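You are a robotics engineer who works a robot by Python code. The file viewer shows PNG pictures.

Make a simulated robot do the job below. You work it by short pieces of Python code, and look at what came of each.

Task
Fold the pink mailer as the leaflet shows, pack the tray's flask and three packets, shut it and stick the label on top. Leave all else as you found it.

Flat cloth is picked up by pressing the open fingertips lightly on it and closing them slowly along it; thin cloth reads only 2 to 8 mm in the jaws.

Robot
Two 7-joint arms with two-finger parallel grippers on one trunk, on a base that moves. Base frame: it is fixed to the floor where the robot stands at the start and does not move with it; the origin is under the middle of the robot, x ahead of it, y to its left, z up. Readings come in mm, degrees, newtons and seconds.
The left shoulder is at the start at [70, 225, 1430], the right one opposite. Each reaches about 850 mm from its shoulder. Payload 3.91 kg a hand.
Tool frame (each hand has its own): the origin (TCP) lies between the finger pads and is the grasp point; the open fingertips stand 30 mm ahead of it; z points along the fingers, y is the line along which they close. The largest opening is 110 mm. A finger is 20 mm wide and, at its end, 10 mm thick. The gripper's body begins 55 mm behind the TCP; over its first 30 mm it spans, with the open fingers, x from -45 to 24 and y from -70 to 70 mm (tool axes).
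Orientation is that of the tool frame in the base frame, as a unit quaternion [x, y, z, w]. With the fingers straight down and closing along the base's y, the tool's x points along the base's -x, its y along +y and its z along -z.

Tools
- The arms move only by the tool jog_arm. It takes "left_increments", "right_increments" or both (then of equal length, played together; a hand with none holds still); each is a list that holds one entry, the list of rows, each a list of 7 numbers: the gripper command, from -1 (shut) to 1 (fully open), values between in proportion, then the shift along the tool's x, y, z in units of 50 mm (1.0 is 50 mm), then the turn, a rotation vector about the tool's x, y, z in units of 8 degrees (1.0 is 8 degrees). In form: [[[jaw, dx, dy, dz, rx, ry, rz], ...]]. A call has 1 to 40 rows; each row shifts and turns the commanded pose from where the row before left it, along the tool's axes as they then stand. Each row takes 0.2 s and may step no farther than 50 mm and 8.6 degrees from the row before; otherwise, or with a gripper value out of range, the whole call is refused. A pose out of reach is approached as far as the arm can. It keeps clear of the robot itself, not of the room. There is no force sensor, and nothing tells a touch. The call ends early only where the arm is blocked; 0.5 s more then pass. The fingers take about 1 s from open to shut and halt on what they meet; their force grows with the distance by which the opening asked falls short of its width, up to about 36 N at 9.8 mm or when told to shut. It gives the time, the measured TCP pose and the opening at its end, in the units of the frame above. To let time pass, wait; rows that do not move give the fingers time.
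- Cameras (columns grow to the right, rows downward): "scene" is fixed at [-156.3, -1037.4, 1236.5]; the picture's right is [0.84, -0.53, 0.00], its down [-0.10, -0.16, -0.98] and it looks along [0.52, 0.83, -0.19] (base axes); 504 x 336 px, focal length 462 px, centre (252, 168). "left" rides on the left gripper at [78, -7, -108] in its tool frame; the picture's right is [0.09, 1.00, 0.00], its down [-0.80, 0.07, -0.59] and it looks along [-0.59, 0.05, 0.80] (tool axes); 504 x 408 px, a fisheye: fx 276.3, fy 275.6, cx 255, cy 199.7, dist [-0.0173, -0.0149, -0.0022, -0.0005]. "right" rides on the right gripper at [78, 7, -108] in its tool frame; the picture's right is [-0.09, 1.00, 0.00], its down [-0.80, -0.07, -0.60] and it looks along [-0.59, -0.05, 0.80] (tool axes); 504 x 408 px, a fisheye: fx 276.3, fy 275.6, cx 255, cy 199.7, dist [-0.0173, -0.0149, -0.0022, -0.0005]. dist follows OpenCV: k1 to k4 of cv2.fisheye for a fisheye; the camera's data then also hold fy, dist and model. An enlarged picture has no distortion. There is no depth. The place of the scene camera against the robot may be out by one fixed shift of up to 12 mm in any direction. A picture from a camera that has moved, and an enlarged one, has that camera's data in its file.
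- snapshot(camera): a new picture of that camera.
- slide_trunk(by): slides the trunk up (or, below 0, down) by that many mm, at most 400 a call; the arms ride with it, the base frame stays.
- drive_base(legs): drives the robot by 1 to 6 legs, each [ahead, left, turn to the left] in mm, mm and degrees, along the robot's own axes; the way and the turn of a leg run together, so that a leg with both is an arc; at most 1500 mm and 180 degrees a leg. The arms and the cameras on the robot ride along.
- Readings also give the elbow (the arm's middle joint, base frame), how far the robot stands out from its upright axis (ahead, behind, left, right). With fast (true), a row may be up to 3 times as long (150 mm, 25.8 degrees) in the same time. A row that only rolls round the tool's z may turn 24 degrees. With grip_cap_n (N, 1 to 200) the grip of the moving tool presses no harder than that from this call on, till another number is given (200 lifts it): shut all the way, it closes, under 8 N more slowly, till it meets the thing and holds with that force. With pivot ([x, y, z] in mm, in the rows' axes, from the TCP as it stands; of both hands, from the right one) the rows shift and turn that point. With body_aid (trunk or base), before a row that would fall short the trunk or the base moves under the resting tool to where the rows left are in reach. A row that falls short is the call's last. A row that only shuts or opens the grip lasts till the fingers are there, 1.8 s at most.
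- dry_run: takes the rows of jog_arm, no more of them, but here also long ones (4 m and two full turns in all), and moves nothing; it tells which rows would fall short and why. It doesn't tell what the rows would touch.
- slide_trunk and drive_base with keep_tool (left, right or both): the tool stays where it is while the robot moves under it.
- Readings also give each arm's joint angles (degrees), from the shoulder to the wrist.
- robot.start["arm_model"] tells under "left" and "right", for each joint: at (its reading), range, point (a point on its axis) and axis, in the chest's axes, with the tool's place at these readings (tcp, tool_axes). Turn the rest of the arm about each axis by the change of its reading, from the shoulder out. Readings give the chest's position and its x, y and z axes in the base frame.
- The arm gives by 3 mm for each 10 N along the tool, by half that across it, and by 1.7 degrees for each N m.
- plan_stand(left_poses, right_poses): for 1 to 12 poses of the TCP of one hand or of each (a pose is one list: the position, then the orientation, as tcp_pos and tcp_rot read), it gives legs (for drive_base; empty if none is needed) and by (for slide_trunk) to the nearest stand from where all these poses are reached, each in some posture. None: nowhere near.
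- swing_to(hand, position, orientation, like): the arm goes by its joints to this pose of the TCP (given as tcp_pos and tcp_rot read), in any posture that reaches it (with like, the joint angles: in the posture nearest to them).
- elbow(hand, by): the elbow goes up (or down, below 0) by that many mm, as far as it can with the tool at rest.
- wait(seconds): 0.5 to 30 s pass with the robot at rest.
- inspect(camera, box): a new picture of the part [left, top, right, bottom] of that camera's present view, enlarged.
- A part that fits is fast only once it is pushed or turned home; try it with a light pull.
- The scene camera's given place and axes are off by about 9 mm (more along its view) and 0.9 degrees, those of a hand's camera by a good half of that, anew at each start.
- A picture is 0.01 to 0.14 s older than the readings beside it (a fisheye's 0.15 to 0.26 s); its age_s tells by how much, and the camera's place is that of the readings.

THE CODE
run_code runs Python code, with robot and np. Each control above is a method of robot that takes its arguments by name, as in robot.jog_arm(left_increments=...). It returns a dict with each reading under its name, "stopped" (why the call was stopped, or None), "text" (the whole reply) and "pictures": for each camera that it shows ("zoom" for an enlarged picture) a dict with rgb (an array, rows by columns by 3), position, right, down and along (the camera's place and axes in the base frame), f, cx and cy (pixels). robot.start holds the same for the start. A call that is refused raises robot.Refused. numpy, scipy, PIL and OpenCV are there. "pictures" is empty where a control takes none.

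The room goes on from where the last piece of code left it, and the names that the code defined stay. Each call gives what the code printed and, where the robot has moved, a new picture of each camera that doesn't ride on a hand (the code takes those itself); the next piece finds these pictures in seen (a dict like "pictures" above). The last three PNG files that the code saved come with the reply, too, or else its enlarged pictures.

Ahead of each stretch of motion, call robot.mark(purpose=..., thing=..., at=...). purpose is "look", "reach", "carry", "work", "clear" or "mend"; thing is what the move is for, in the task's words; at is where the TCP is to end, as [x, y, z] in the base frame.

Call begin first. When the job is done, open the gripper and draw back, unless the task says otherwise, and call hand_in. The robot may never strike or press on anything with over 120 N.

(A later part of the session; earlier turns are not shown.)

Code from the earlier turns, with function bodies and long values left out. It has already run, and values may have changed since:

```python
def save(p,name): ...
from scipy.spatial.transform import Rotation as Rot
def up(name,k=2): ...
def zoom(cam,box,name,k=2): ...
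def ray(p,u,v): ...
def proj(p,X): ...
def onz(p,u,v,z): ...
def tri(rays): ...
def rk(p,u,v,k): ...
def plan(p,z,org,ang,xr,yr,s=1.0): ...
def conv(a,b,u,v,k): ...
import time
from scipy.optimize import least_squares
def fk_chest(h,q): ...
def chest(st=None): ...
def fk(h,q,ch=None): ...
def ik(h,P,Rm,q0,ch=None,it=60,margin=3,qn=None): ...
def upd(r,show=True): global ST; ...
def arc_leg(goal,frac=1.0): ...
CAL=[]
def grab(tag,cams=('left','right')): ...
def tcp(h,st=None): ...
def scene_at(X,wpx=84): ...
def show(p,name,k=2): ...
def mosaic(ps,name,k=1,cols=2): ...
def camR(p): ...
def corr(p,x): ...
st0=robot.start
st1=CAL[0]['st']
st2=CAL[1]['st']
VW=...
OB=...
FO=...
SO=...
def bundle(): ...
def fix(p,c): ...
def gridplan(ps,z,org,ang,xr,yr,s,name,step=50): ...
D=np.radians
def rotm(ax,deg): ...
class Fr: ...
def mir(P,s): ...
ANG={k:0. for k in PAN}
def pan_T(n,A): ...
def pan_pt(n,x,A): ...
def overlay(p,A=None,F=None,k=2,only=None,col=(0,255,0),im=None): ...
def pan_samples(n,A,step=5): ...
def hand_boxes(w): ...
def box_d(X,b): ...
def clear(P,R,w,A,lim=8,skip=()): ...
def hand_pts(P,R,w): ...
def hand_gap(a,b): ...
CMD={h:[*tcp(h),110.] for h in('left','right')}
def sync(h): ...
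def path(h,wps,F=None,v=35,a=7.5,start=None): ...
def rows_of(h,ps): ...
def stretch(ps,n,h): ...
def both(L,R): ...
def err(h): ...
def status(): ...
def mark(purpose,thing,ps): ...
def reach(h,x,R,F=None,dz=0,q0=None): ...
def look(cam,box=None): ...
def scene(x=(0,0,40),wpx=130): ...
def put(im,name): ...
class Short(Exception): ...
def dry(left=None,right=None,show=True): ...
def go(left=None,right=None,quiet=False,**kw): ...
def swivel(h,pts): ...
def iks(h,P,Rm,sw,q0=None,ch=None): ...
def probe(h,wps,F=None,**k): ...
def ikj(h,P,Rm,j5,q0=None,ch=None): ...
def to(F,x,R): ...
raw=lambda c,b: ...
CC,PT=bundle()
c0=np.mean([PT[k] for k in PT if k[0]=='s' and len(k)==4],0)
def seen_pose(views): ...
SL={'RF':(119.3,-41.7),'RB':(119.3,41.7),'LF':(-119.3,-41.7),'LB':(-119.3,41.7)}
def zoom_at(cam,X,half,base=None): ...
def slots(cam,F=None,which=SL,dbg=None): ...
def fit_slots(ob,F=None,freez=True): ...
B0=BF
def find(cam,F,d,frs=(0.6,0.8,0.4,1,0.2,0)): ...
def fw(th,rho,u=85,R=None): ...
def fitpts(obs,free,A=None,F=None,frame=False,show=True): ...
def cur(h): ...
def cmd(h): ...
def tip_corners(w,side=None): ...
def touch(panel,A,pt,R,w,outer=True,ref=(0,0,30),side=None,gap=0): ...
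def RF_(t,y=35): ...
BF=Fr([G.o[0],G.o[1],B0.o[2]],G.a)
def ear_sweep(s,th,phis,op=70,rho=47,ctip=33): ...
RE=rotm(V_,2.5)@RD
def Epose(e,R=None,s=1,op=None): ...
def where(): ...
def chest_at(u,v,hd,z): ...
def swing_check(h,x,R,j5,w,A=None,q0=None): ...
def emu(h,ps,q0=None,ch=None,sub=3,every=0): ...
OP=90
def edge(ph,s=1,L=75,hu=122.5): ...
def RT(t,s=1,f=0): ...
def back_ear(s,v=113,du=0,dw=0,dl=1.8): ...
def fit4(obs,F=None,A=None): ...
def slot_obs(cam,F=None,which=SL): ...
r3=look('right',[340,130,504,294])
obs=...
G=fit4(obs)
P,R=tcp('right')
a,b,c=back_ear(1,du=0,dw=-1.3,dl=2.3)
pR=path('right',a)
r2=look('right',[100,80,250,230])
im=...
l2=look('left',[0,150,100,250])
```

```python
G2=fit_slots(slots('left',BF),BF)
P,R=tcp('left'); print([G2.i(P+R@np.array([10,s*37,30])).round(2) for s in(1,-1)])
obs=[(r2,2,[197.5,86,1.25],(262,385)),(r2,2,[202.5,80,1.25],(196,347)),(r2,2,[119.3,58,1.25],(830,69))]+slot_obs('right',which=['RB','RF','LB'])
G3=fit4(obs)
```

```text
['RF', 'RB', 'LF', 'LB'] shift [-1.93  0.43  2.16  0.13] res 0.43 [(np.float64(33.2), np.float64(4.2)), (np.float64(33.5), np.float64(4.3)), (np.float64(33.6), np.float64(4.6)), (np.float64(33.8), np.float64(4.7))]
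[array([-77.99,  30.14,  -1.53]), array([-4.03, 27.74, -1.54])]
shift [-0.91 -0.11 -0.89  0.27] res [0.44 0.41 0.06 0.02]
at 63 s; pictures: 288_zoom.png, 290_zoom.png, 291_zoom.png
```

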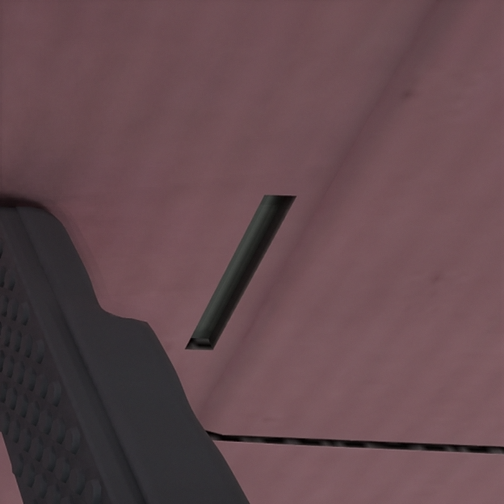

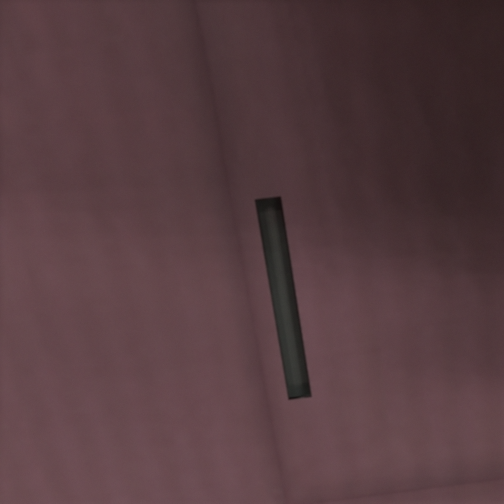

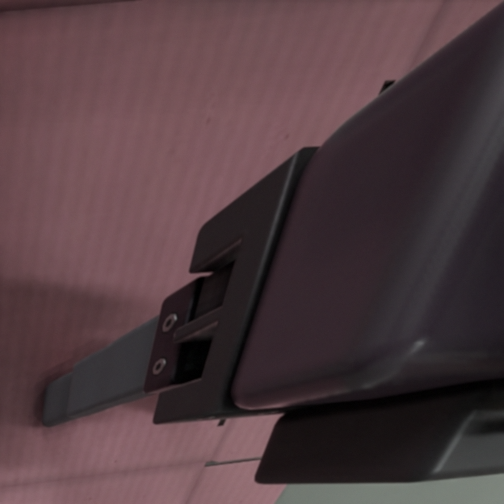

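```python
for h in CMD:
    P,R=tcp(h)
    for i in range(2):
        p=robot.snapshot(camera=h)['pictures'][h]; print(h,((p['position']-P)@R).round(2),(p['along']@R).round(4),(p['right']@R).round(4),p['age_s'])
for d in CAL:
    for h in CMD:
        P,R=tcp(h,d['st']); p=d[h]; print(d['tag'],h,((p['position']-P)@R).round(2),(p['along']@R).round(4))
r=robot.dry_run(left_increments=[[[CMD['left'][2]/55-1,0,0,0,0,0,0]]]); print({k:v for k,v in r.items() if k!='pictures'})
show(zoom_at('right',BF.p([-5,30,0]),25),'z1.png'); show(scene((-45,30,15),40),'z2.png',2)
```

```text
left [  78.19   -6.89 -111.42] [-0.5916  0.0536  0.8044] [ 0.0881  0.9961 -0.0018] 0.195
left [  78.19   -6.89 -111.42] [-0.5916  0.0536  0.8044] [ 0.0881  0.9961 -0.0018] 0.195
right [  77.05    5.98 -108.51] [-0.5935 -0.052   0.8032] [-8.790e-02  9.962e-01 -5.000e-04] 0.204
right [  77.05    5.98 -108.51] [-0.5935 -0.052   0.8032] [-8.790e-02  9.962e-01 -5.000e-04] 0.204
drive1 left [  78.24   -8.57 -107.68] [-0.5956  0.0537  0.8014]
drive1 right [  76.14    6.87 -108.58] [-0.5921 -0.0517  0.8043]
stand left [  77.9    -8.13 -108.01] [-0.5909  0.053   0.805 ]
stand right [  76.54    6.72 -109.39] [-0.5908 -0.0519  0.8051]
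pre-press left [  79.44   -8.15 -108.26] [-0.5919  0.0509  0.8045]
pre-press right [  78.57    6.56 -107.04] [-0.5941 -0.0526  0.8027]
over floor left [  79.2    -6.94 -108.22] [-0.5908  0.0561  0.8049]
over floor right [  77.9     7.6  -109.21] [-0.5916 -0.0526  0.8045]
{'stopped': None, 'text': 'every row is in reach', 'every row is in reach': ''}
at 63 s; pictures: scene, z1.png, z2.png
```

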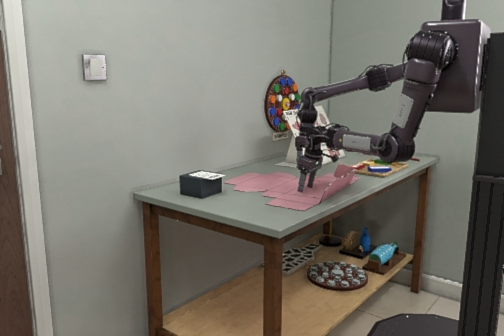

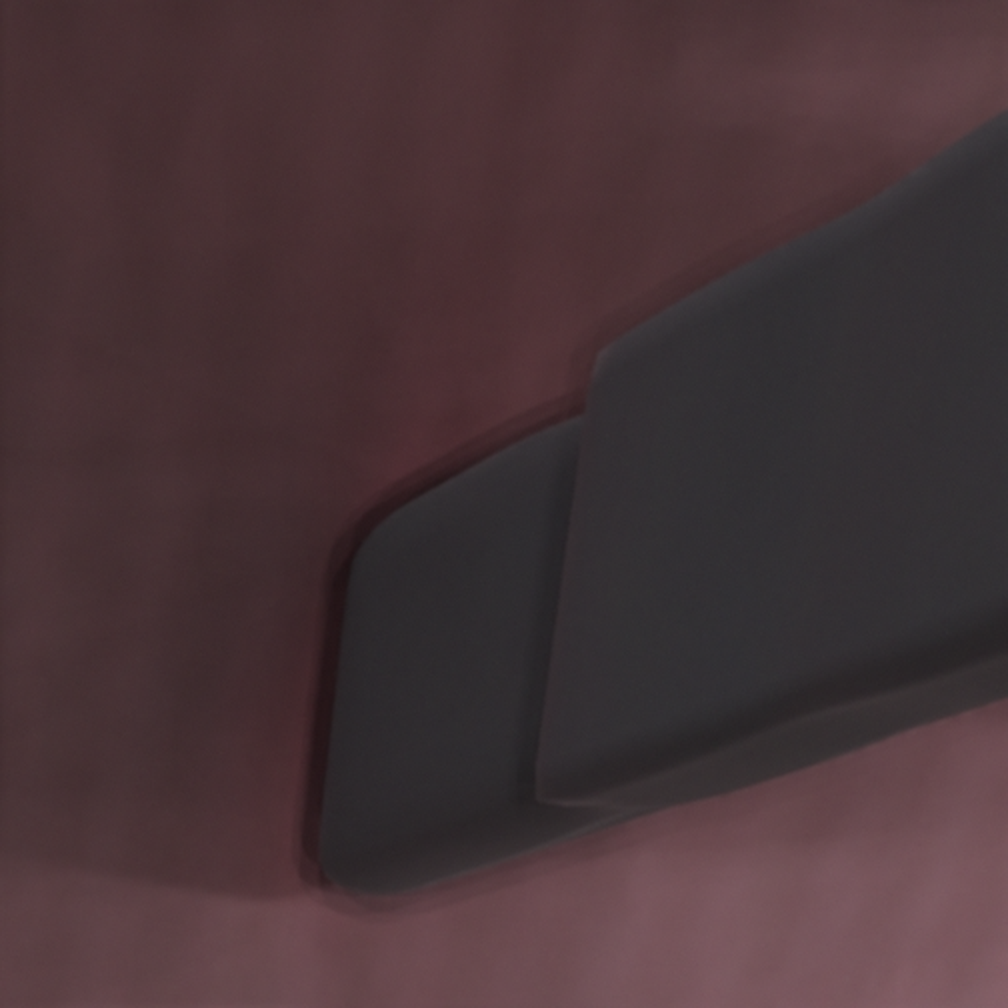

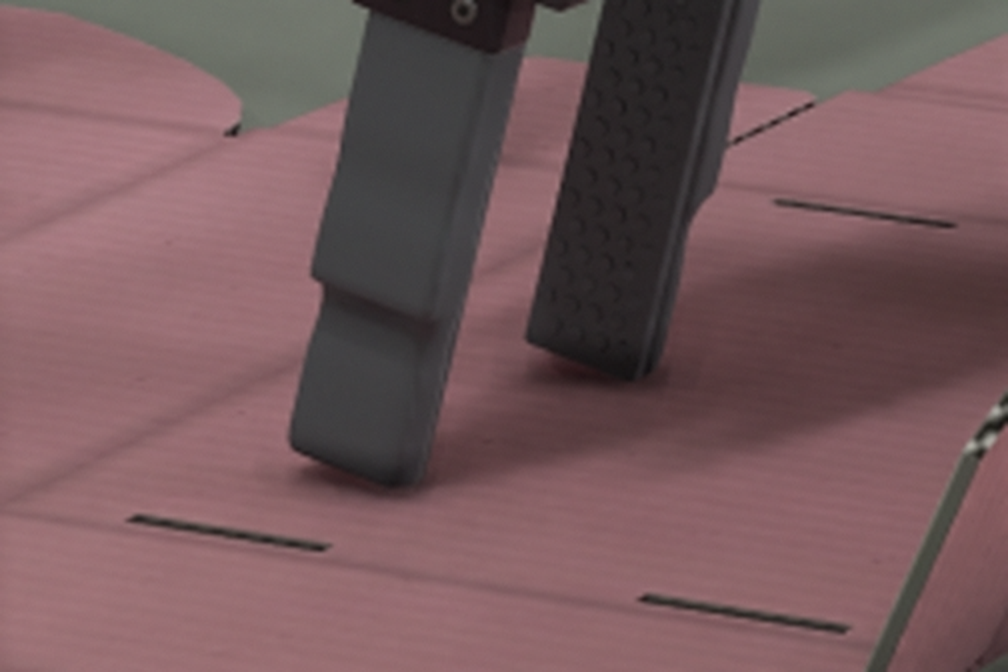

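```python
def nominal(h):
    s=-1 if h=='left' else 1
    al=np.array([-0.5917,-s*0.0528,0.8044]); ri=np.array([-s*0.0885,0.9961,0.]); al/=np.linalg.norm(al); ri-=al*(ri@al); ri/=np.linalg.norm(ri)
    return np.array([78,7.*s,-108]),np.array([ri,np.cross(al,ri),al])
def mounted(p,h,pose,x):
    t,Rm=nominal(h); P,R=pose[:2]; q=dict(p); q['position']=P+R@t; q['right'],q['down'],q['along']=Rm@R.T
    return corr(q,x)
VP={'r0':tcp('right',st0),'r1':tcp('right',st1),'r2':tcp('right',st2),'l2':tcp('left',st2),'r3':tcp('right',CAL[2]['st']),'l3':tcp('left',CAL[2]['st']),'l4':tcp('left',CAL[3]['st'])}
lob=slots('left',BF); rob=slots('right',BF,['RB'])
def bundle2():
    names=list(OB); nu=sorted(VP); ci={'left':0,'right':6,'scene':12}; X0=np.array([PT[n] for n in names]); I=(np.zeros(3),np.eye(3)); Pl,Rl=tcp('left')
    def res(x,out=False):
        r=[x[0:3]/4,x[3:6]/.5,x[6:9]/4,x[9:12]/.5,x[12:15]/10,x[15:18]/1,x[18:21]/[.5,.7,.3]]
        N=x[21:21+6*len(nu)].reshape(-1,6); r.append((N/[.8,.8,.8,.1,.1,.1]).ravel()); y=x[21+6*len(nu):27+6*len(nu)]; X=x[27+6*len(nu):].reshape(-1,3)
        C={}
        for v,(p,c,k,n) in VW.items():
            if n: e=N[nu.index(n)]; C[v]=mounted(p,c,(VP[n][0]+e[:3],Rot.from_rotvec(D(e[3:])).as_matrix()@VP[n][1]),x[ci[c]:ci[c]+6])
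            else: C[v]=corr(p,x[12:18])
        for i,n in enumerate(names):
            for v,uv in OB[n].items():
                k=VW[v][2]; r.append((proj(C[v],X[i])-((np.array(uv)+.5)/k-.5))*k/2.0)
        r.append((X[:8,2]-X[:8,2].mean())/0.1)
        for p,h,st,(xx,s),uv in FO:
            r.append((proj(mounted(p,h,I,x[ci[h]:ci[h]+6]),np.array([xx*(1+x[18]/10),s*(st[h+'_grip_width']/2+x[19]),30+x[20]]))-uv)/2)
        for p,k,st,h,s,uv in SO:
            P,R=tcp(h,st); r.append((proj(corr(p,x[12:18]),P+R@np.array([0,s*(st[h+'_grip_width']/2+5),30]))-((np.array(uv)+.5)/k-.5))/3)
        # left hand now: fingertips on the floor
        Gq=Fr(BF.o+y[:3],BF.a+y[3]); Rq=Rot.from_rotvec(D([y[4],y[5],0])).as_matrix()@Rl; r.append(y[4:]/.1)
        for n,(p,uv,_,_) in lob.items(): r.append((proj(mounted(p,'left',(Pl,Rq),x[:6]),Gq.p([*SL[n],1.25]))-uv)/1.0)
        r.append([(Gq.i(Pl+Rq@[10,0,30])[2]-1.0)/0.3])
        return np.concatenate(r)
    s=least_squares(res,np.r_[CC['left'],CC['right'],CC['scene'],np.zeros(3+6*len(nu)+6),X0.ravel()],loss='soft_l1'); x=s.x
    print('rms',np.sqrt(np.mean(s.fun**2)).round(2)); print(x[:18].reshape(3,6).round(2),x[18:21].round(2)); print(x[21:21+6*len(nu)].reshape(-1,6).round(2),s.fun[-1])
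    cov=np.linalg.inv(s.jac.T@s.jac); print('sd',np.sqrt(np.diag(cov))[:21].round(2))
    return {c:x[i:i+6] for c,i in ci.items()},dict(zip(names,x[27+6*len(nu):].reshape(-1,3)))
CC2,PT2=bundle2(); print(np.mean([PT2[k] for k in list(PT2)[:8]],0),c0)
```

```text
rms 0.58
[[ 0.16  0.07 -4.45  0.8  -0.24  0.44]
 [ 2.66 -4.15 -9.04  0.08  0.2   0.16]
 [-8.39 -1.61  3.09 -0.89 -0.2  -0.24]] [-0.15  0.9  -0.05]
[[ 0.18 -0.04 -0.09 -0.02  0.06 -0.1 ]
 [-0.06 -0.21 -0.15  0.01 -0.02  0.  ]
 [ 0.54 -0.16 -0.96 -0.   -0.02  0.09]
 [ 0.46 -0.06  0.3   0.01 -0.   -0.13]
 [-0.21  0.3   0.54  0.05  0.04  0.02]
 [-0.78 -0.42 -0.14 -0.01  0.02 -0.02]
 [ 0.06  0.62  0.5   0.04 -0.08  0.11]] 0.13108334631624605
sd [0.4  0.44 0.51 0.15 0.12 0.08 0.4  0.42 0.65 0.12 0.12 0.09 2.33 2.3
 2.73 0.09 0.09 0.1  0.11 0.23 0.3 ]
[921.99107633 368.62032106 783.10959609] [921.79891048 368.29699337 783.29534072]
at 63 s; pictures: 304_zoom.png, 305_zoom.png, 307_zoom.png
```

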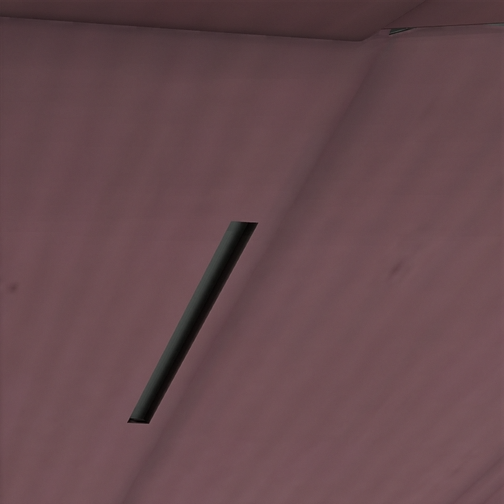

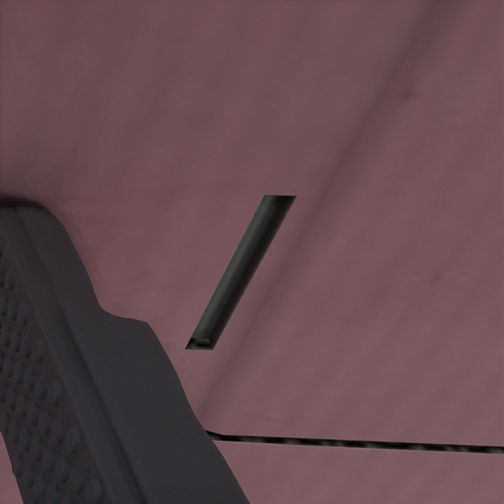

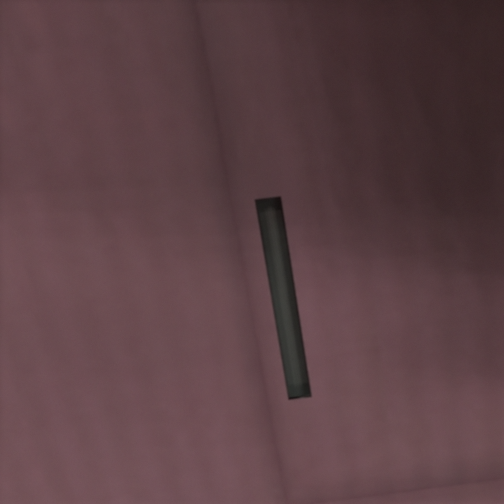

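```python
CC=CC2; USE={'left':'meas','right':'meas'}
def fix(p,c):
    if c=='scene': return corr(p,CC[c])
    return mounted(p,c,tcp(c) if USE[c]=='meas' else CMD[c],CC[c])
G=fit_slots(slots('left',BF),BF); BF=Fr([G.o[0],G.o[1],B0.o[2]],G.a)
pR=path('right',[(Epose([195,113,35]),RE,OP,25),(Epose([203,113,14]),RE,OP,25),(Epose([203,113,3]),RE,OP,11)])
mark('mend','back right ear of the pink mailer',pR); go(None,pR)
time.sleep(0.5); USE['right']='cmd'
r2=look('right',[60,90,260,290]); put(overlay(r2,F=Fr(BF.o+[0,0,1.25],BF.a),k=2,only=['earBR','innerR','sideR']),'z2.png')
r3=look('right',[350,130,504,284]); put(overlay(r3,F=Fr(BF.o+[0,0,1.25],BF.a),k=2,only=['earBL','dustL','tuck']),'z1.png')
```

```text
['RF', 'RB', 'LF', 'LB'] shift [-0.54  0.7  -0.57  0.11] res 0.3 [(np.float64(32.6), np.float64(4.1)), (np.float64(32.8), np.float64(4.3)), (np.float64(32.8), np.float64(4.6)), (np.float64(32.9), np.float64(4.6))]
left tcp [-42.3  32.1  32.1] err [0.8 4.2 3.1] [ 0.1  0.  -0.1] w 70.2 q [13.0, -5.4, -29.0, 78.9, 26.9, -80.9, 0.7]
right tcp [159.4 113.3  36.5] err [0.  0.3 1.5] [-0.1  0.  -0.2] w 90.6 q [69.7, 11.6, -92.7, 34.2, -68.6, -3.4, 112.3]
clock 64.1 chest z 1290.0 base [1200.5, -131.3, 116.5]
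at 64 s; pictures: scene, z2.png, z1.png
```

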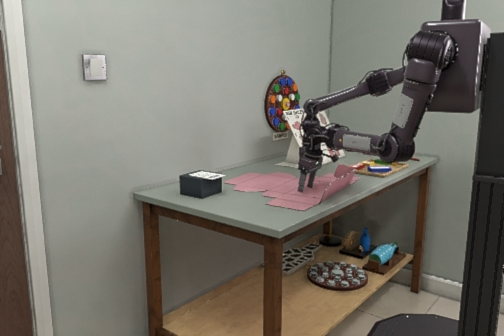

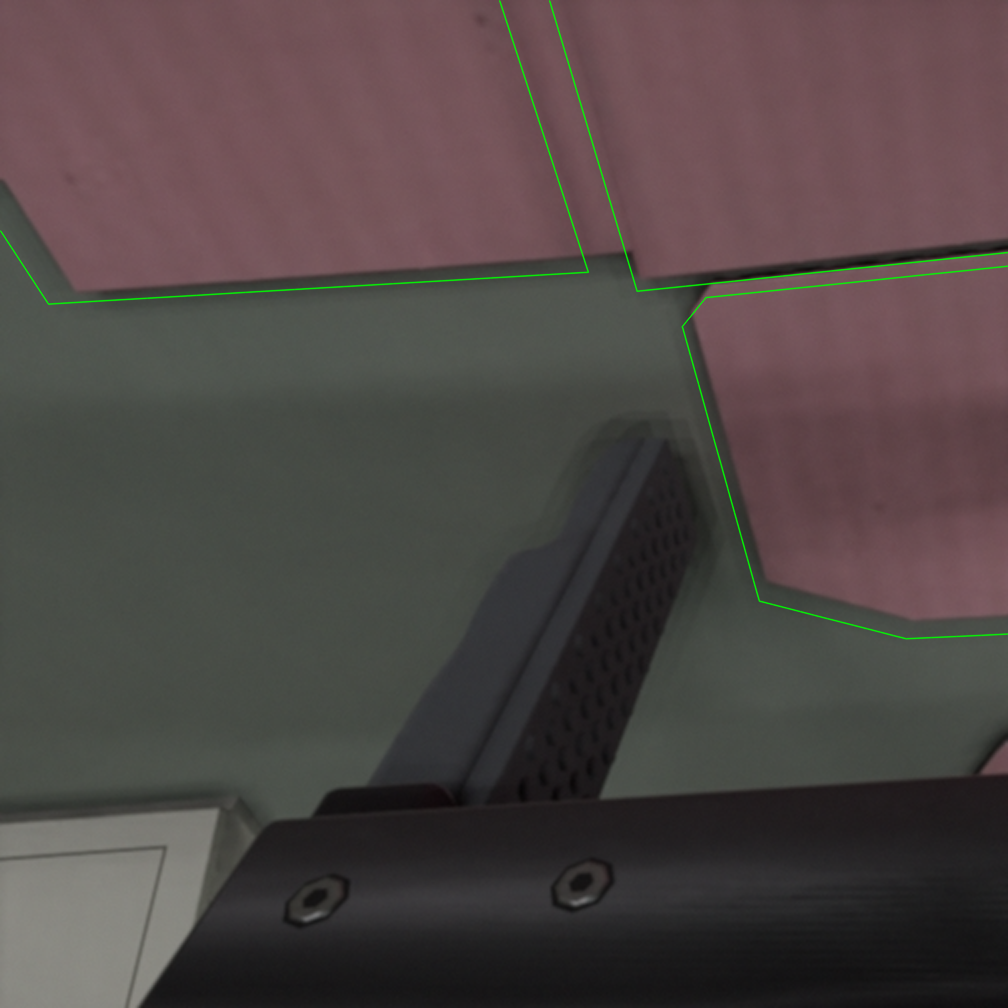

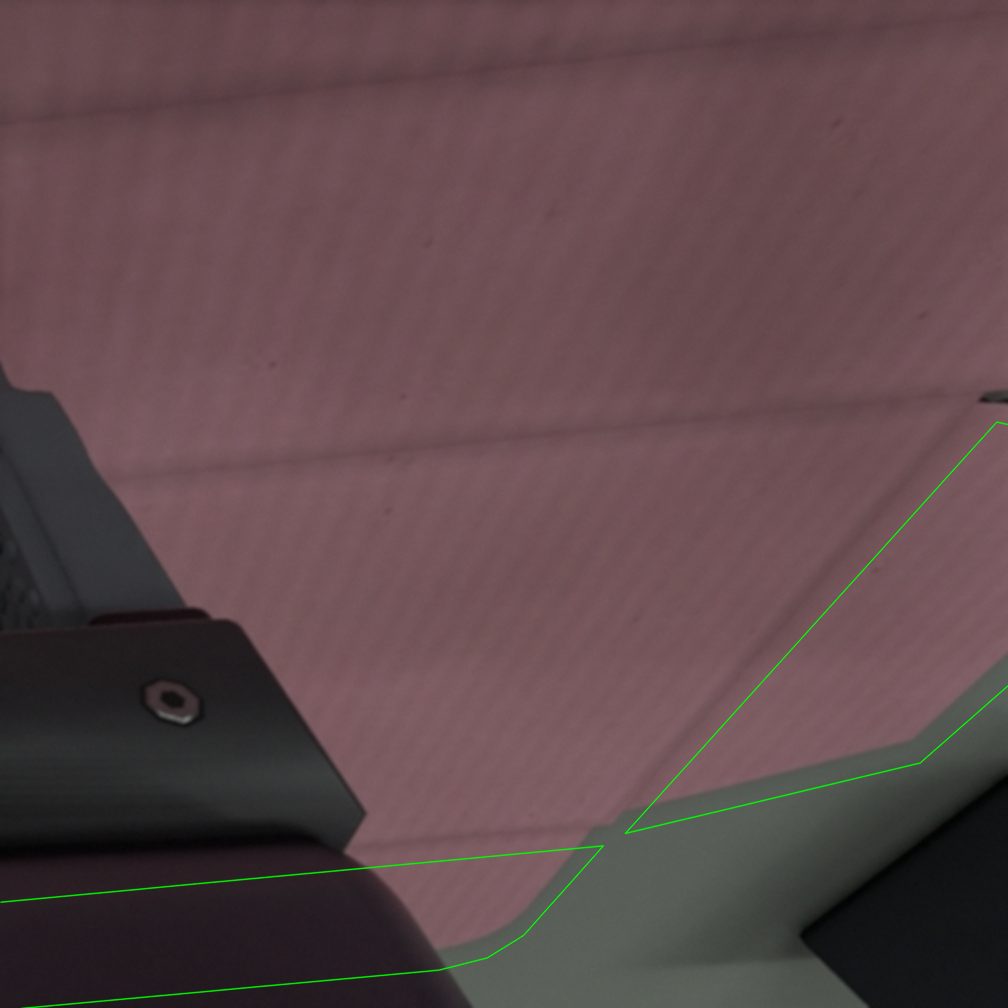

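```python
ra=look('right',[60,90,260,290]); upd(robot.wait(seconds=0.5)); status()
r2=look('right',[60,90,260,290]); r3=look('right',[350,130,504,284]); Ft=Fr(BF.o+[0,0,1.25],BF.a)
mosaic([overlay(ra,F=Ft,k=1,only=['earBR','innerR','sideR']),overlay(r3,F=Ft,k=1,only=['earBL','dustL','tuck'])],'z1.png')
put(overlay(r2,F=Ft,k=2,only=['earBR','innerR','sideR']),'z2.png')
```

```text
left tcp [-42.3  32.1  32.1] err [0.8 4.2 3.1] [ 0.1  0.  -0.1] w 70.2 q [13.0, -5.4, -29.0, 78.9, 26.9, -80.9, 0.7]
right tcp [159.5 113.6  36.9] err [0.1 0.6 1.9] [-0.1  0.  -0.2] w 90.6 q [69.7, 11.7, -92.7, 34.4, -68.6, -3.4, 112.3]
clock 64.6 chest z 1290.0 base [1200.5, -131.3, 116.5]
at 65 s; pictures: scene, z1.png, z2.png
```

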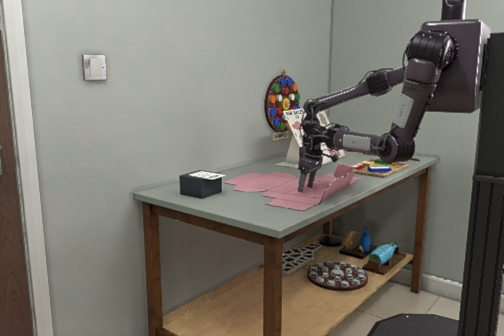

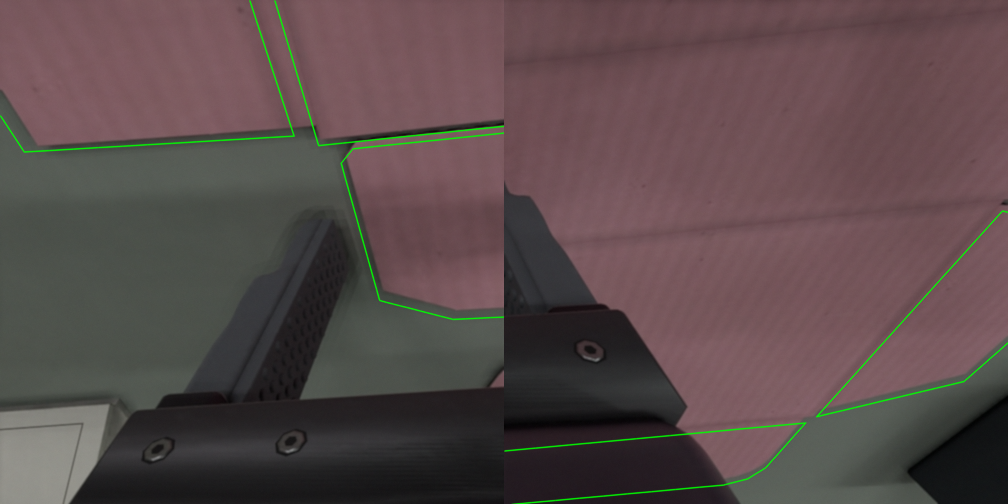

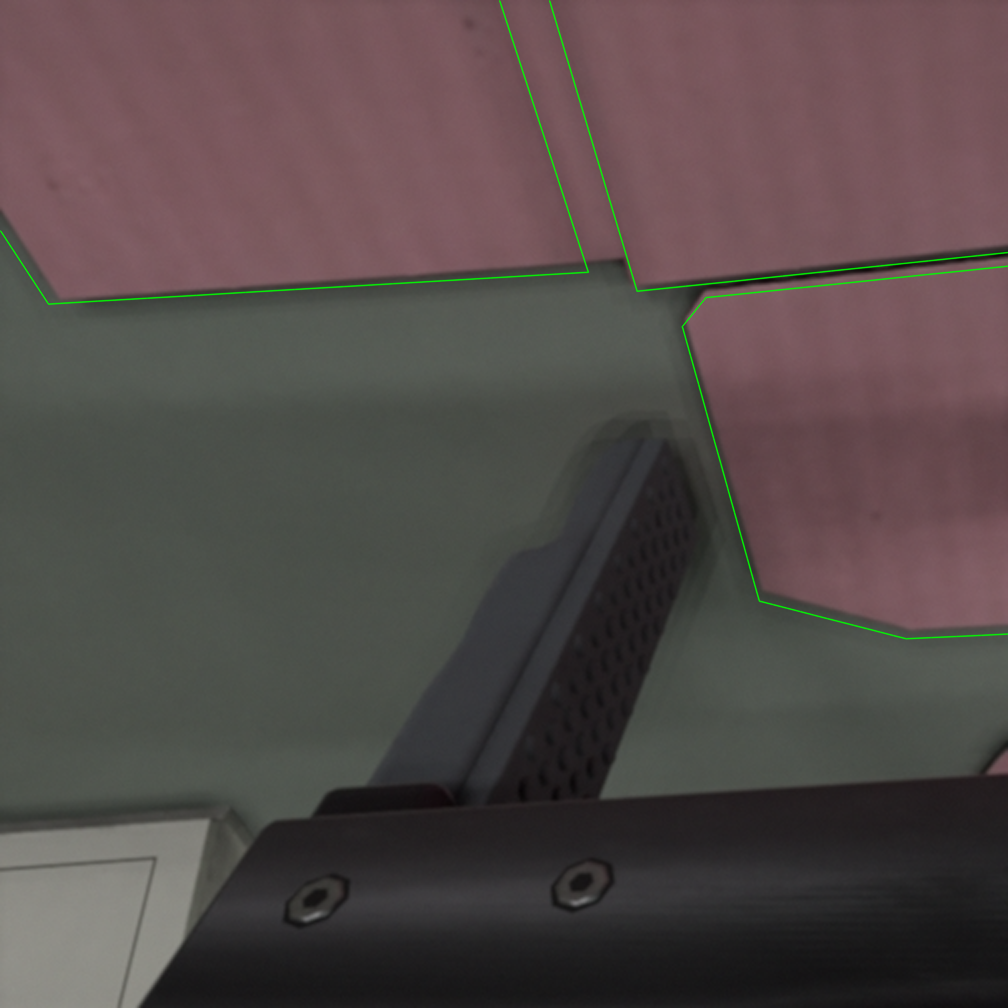

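```python
obs=[(r2,2,[284.5,73,1.25],(57,299)),(r2,2,[197.5,86,1.25],(684,324)),(r2,2,[197.5,138,1.25],(760,593)),(r2,2,[173,150,1.25],(908,630)),(r2,2,[202.5,80,1.25],(636,285))]+slot_obs('right',which=['RB'])
G=fit4(obs); P,R=CMD['right'][:2]
print('E in G',G.i(P+R@[0,-45.3,30]).round(2),'inner tip',G.i(P+R@[0,45.3,30]).round(2),'cmd in BF',BF.i(P+R@[0,-45,30]).round(2))
l2=zoom_at('left',BF.p([200,113,3]),16); show(l2,'z1.png')
s2=scene((190,113,10),30); show(s2,'z2.png')
```

```text
shift [ 0.68 -1.28 -1.88  0.33] res [0.29 0.57 0.14 0.27 0.26 0.12]
E in G [203.28 113.1    4.87] inner tip [112.77 113.63   8.82] cmd in BF [203. 113.   3.]
at 65 s; pictures: z1.png, z2.png
```

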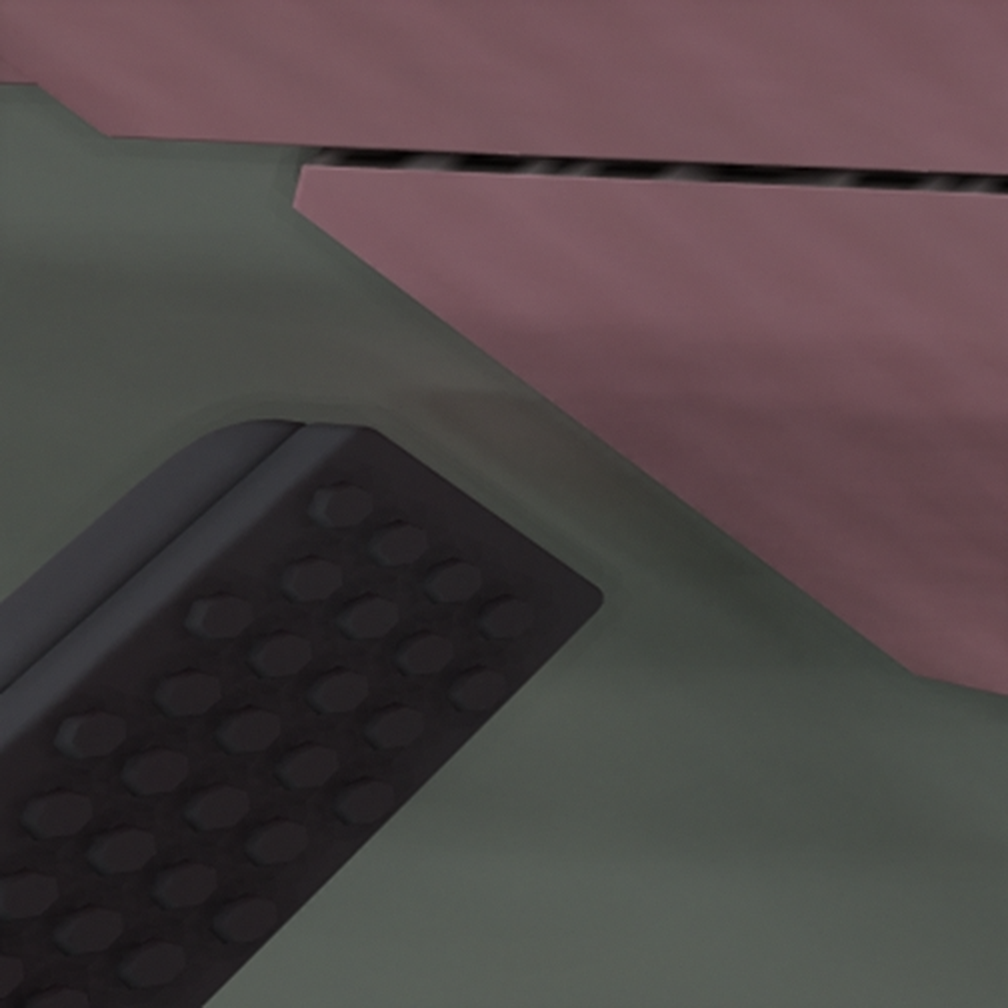

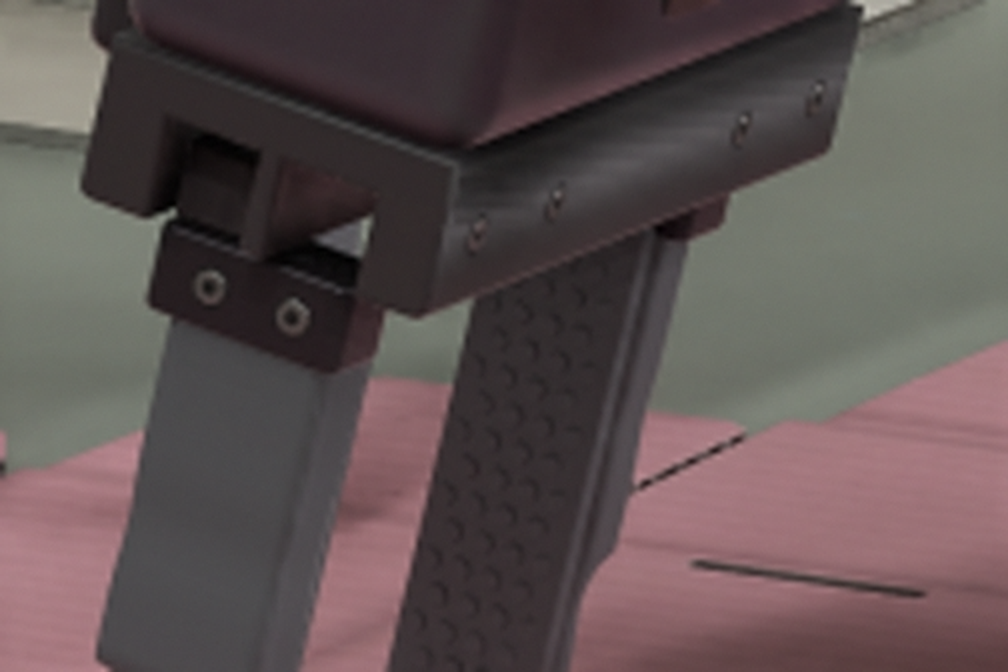

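```python
def settle(t=0.5): upd(robot.wait(seconds=t))
def hold(ps,n=2): return ps+[ps[-1]]*n
pR=hold(path('right',[(Epose([201,113,-4.2]),RE,OP,4),(Epose([194.2,113,-4.2]),RE,OP,3.5)]),2)
mark('work','back right ear of the pink mailer',pR); go(None,pR)
la=zoom_at('left',BF.p([200,113,3]),16); ra=look('right',[150,140,230,220]); Ga=fit_slots(slots('left',BF),BF)
pR=hold(path('right',[(Epose([193.2,113,3]),RE,OP,3.7)]),2); go(None,pR)
lb=zoom_at('left',BF.p([200,113,3]),16); rb=look('right',[150,140,230,220]); Gb=fit_slots(slots('left',BF),BF)
mosaic([la,lb,ra,rb],'z1.png',1.3)
```

```text
left tcp [-42.   32.   32.1] err [1.1 4.  3.1] [ 0.1  0.  -0.1] w 70.2 q [13.0, -5.4, -28.9, 78.8, 26.9, -80.9, 0.7]
right tcp [153.8 114.   29.7] err [3.2 1.  1.9] [ 0.  -0.6 -0.5] w 91.1 q [69.2, 9.1, -93.3, 30.8, -68.0, -3.3, 111.7]
clock 65.9 chest z 1290.0 base [1200.5, -131.3, 116.5]
['RF', 'RB', 'LF', 'LB'] shift [-0.01 -0.06 -0.62  0.  ] res 0.24 [(np.float64(32.6), np.float64(4.1)), (np.float64(32.8), np.float64(4.3)), (np.float64(32.8), np.float64(4.5)), (np.float64(32.9), np.float64(4.6))]
left tcp [-42.4  32.1  32.1] err [0.7 4.1 3.1] [ 0.1  0.  -0.1] w 70.2 q [12.9, -5.4, -28.9, 78.9, 26.9, -80.9, 0.7]
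right tcp [151.  113.6  35.8] err [1.4 0.6 0.8] [-0.  -0.1 -0.2] w 90.7 q [69.6, 10.4, -92.4, 33.5, -68.7, -3.9, 112.6]
clock 66.9 chest z 1290.0 base [1200.5, -131.3, 116.5]
['RF', 'RB', 'LF', 'LB'] shift [-2.17 -0.2  -0.59  0.12] res 0.24 [(np.float64(32.6), np.float64(4.2)), (np.float64(32.8), np.float64(4.3)), (np.float64(32.8), np.float64(4.6)), (np.float64(32.9), np.float64(4.6))]
at 67 s; pictures: scene, z1.png
```

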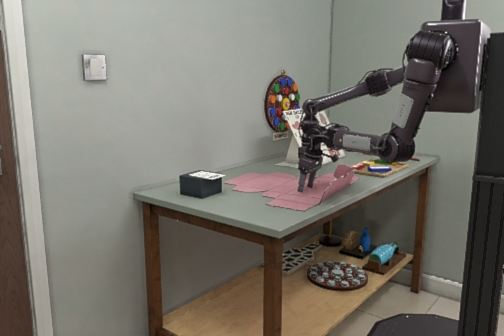

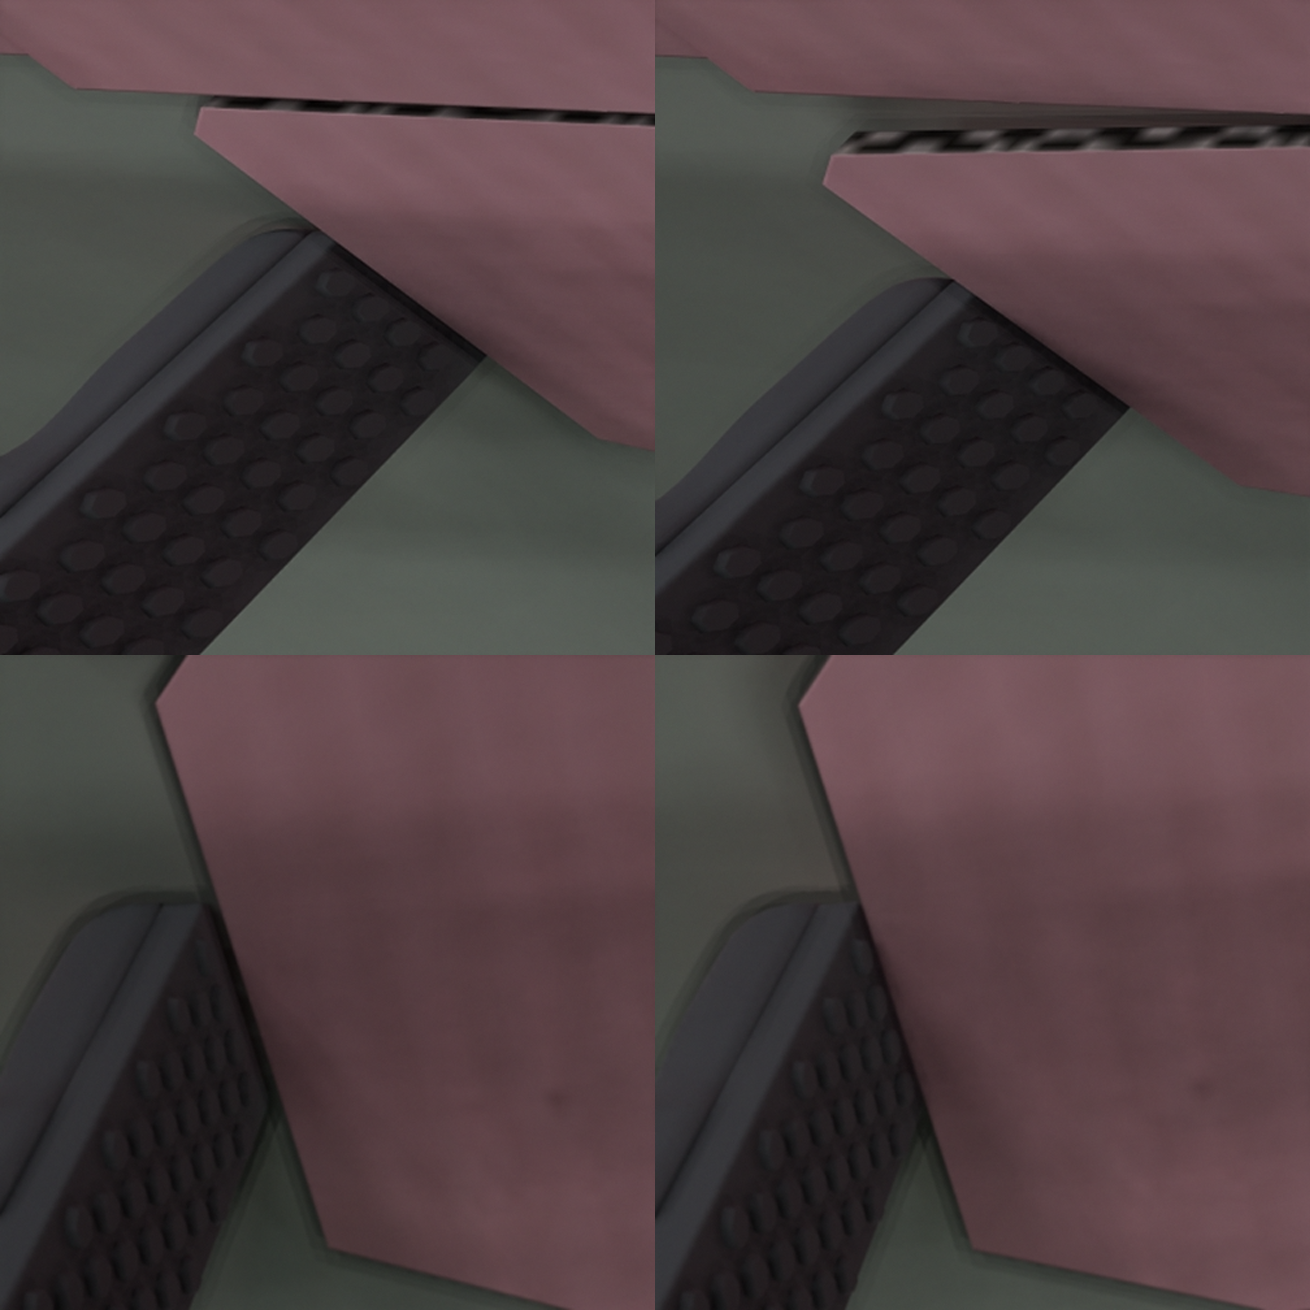

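```python
e0=edge(4.3); wps=[]
for ph in(8,13,19,26,33,40,47,54):
    e=np.array([193.2,3])+edge(ph)-e0+np.array([-0.05,-0.04])*(ph-4.3); wps.append((Epose([e[0],113,e[1]]),RE,OP,12))
wps.append((Epose([147,113,49],RT(6)),RT(6),90,12))
pR=hold(path('right',wps),1); mark('work','back right ear of the pink mailer',pR); go(None,pR)
G=fit_slots(slots('left',BF),BF); BF=Fr([G.o[0],G.o[1],B0.o[2]],G.a)
put(overlay(look('right'),dict(ANG,earBR=62),k=2),'z1.png')
```

```text
left tcp [-42.4  32.2  32.1] err [0.7 4.2 3.1] [ 0.1  0.  -0.1] w 70.2 q [13.0, -5.4, -29.0, 78.9, 26.9, -80.9, 0.7]
right tcp [105.8 113.   85.1] err [ 0.4 -0.   1.5] [ 0.1 -0.3 -0.1] w 90.5 q [72.6, 11.6, -87.4, 42.0, -73.4, -5.8, 118.5]
clock 69.2 chest z 1290.0 base [1200.5, -131.3, 116.5]
['RF', 'RB', 'LF', 'LB'] shift [-2.49 -0.09 -0.55  0.25] res 0.23 [(np.float64(32.6), np.float64(4.3)), (np.float64(32.8), np.float64(4.3)), (np.float64(32.8), np.float64(4.5)), (np.float64(32.9), np.float64(4.6))]
at 69 s; pictures: scene, z1.png
```

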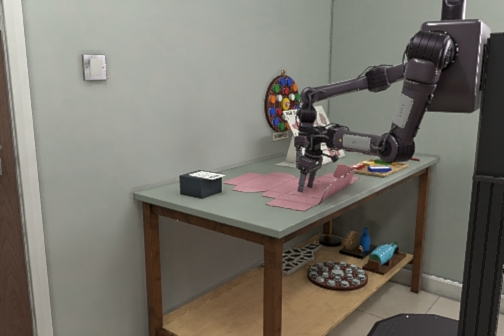

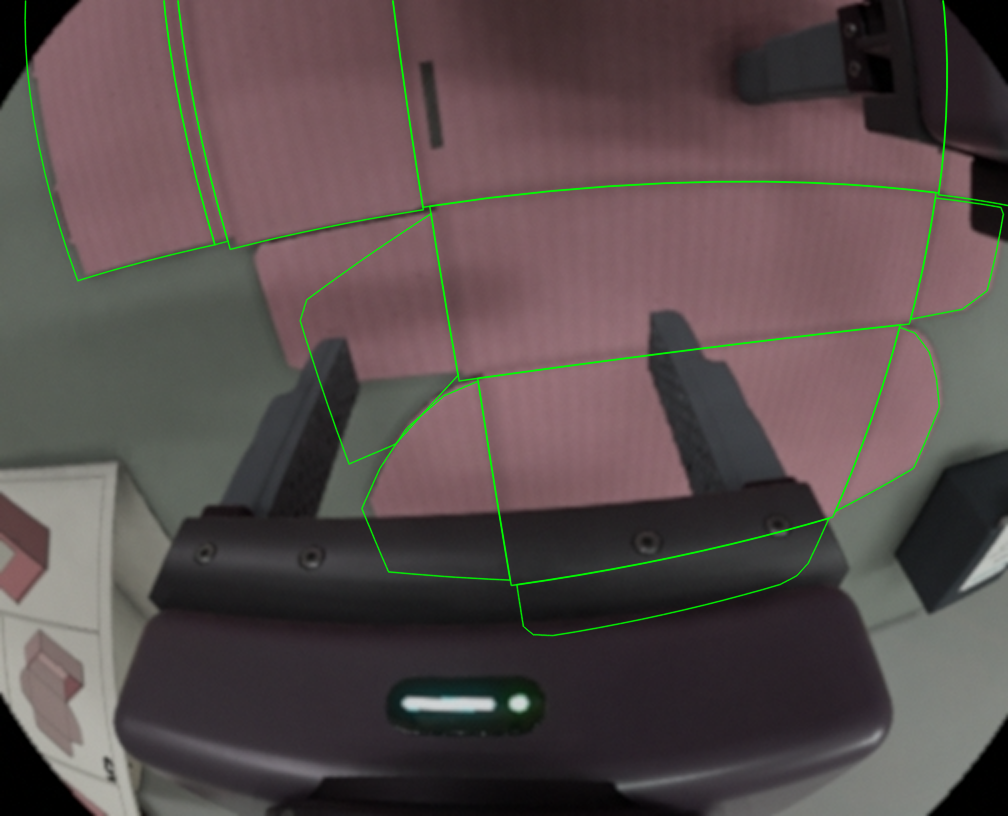

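```python
x0,R0=cmd('left'); print(x0)
pL=path('left',[(x0+[0,0,-4],R0,70)])
pR=hold(path('right',[(Epose([195,113,35]),RE,OP,25),(Epose([201,113,14]),RE,OP,25),(Epose([200,113,2]),RE,OP,12),(Epose([199,113,-3.2]),RE,OP,6),(Epose([194,113,-3.2]),RE,OP,3)]),3)
mark('mend','back right ear of the pink mailer',pR); go(pL,pR)
la=zoom_at('left',BF.p([200,113,3]),16); ra=look('right',[150,140,230,220]); Ga=fit_slots(slots('left',BF),BF)
mosaic([la,ra],'z1.png',1.4)
```

```text
[-40.48053     28.23690337  29.        ]
left tcp [-39.8  32.4  32. ] err [0.7 4.1 7. ] [ 0.3 -0.1 -0.1] w 70.2 q [13.1, -5.4, -28.9, 78.9, 26.9, -80.9, 0.7]
right tcp [152.9 112.3  29.1] err [ 2.6 -0.7  0.3] [ 0.  -0.3 -0.2] w 91.1 q [69.6, 8.5, -94.5, 30.5, -67.9, -2.1, 112.1]
clock 71.6 chest z 1289.5 base [1200.5, -131.3, 116.5]
['RF', 'RB', 'LF', 'LB'] shift [ 0.26  0.03 -0.46  0.06] res 0.27 [(np.float64(32.8), np.float64(4.2)), (np.float64(32.9), np.float64(4.4)), (np.float64(32.6), np.float64(4.5)), (np.float64(32.9), np.float64(4.5))]
at 72 s; pictures: scene, z1.png
```

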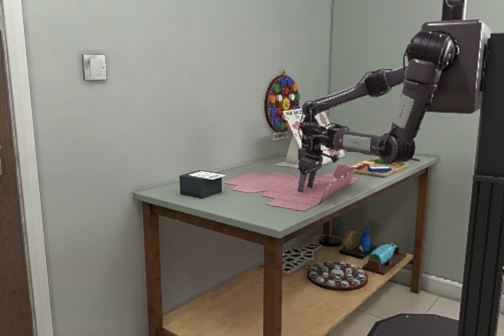

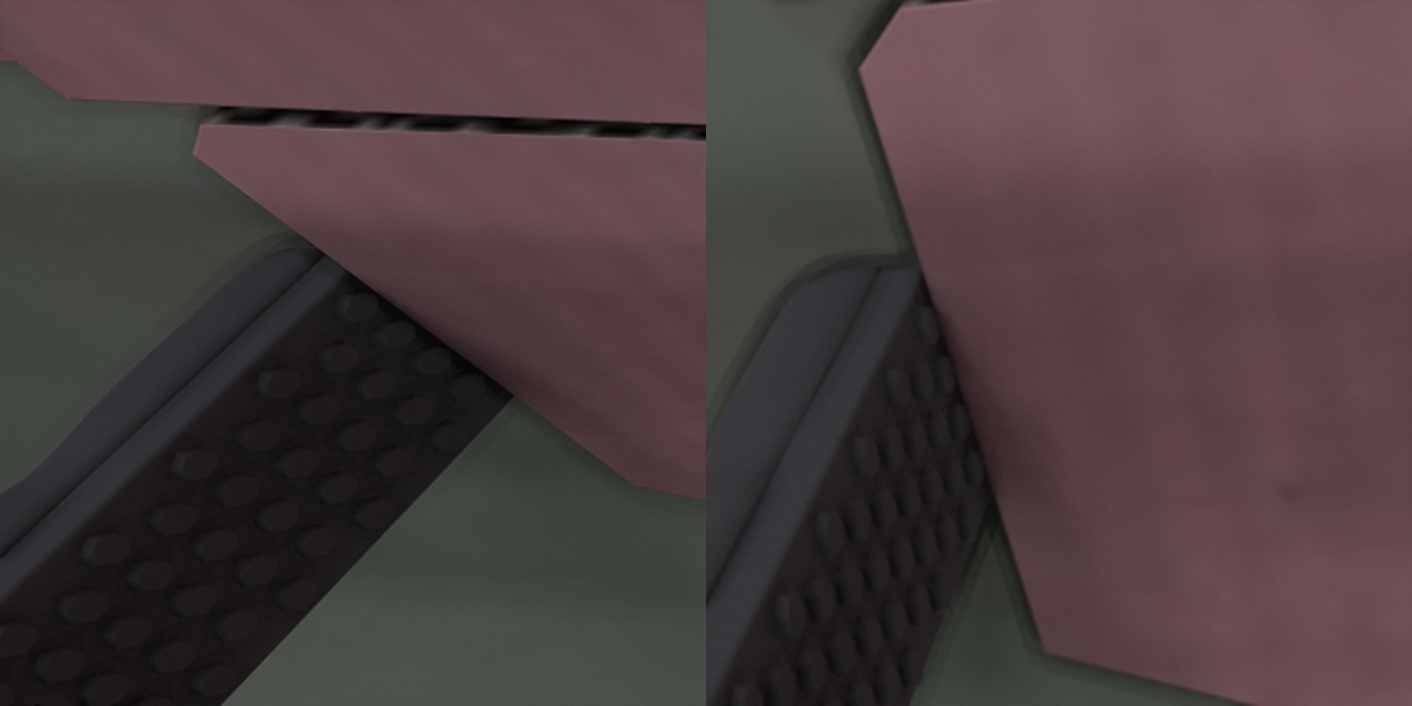

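```python
def arcE(ph,base=(194,-3.2),s=1): return np.array(base)+edge(ph,s)-edge(0,s)+[-s*(0.7+0.04*ph),0]
wps=[(Epose([e[0],113,e[1]]),RE,OP,8) for e in map(arcE,(2,5,10,15))]
pR=hold(path('right',wps),2); mark('work','back right ear of the pink mailer',pR); go(None,pR)
la=zoom_at('left',BF.p([196,113,18]),16); ra=look('right',[150,140,230,220]); Ga=fit_slots(slots('left',BF),BF)
mosaic([la,ra],'z1.png',1.4)
```

```text
left tcp [-39.8  32.4  31.9] err [0.7 4.1 6.9] [ 0.2 -0.1 -0.1] w 70.2 q [13.1, -5.4, -28.9, 78.9, 26.9, -80.9, 0.7]
right tcp [151.4 111.9  49.9] err [ 4.6 -1.1  1.7] [ 0.  -0.3 -0.2] w 91.2 q [71.2, 10.9, -92.9, 35.8, -70.2, -3.8, 114.2]
clock 72.9 chest z 1289.4 base [1200.5, -131.3, 116.5]
['RF', 'RB', 'LF', 'LB'] shift [ 0.19 -0.12 -0.47  0.05] res 0.19 [(np.float64(32.8), np.float64(4.2)), (np.float64(32.9), np.float64(4.3)), (np.float64(32.8), np.float64(4.5)), (np.float64(32.8), np.float64(4.6))]
at 73 s; pictures: scene, z1.png
```

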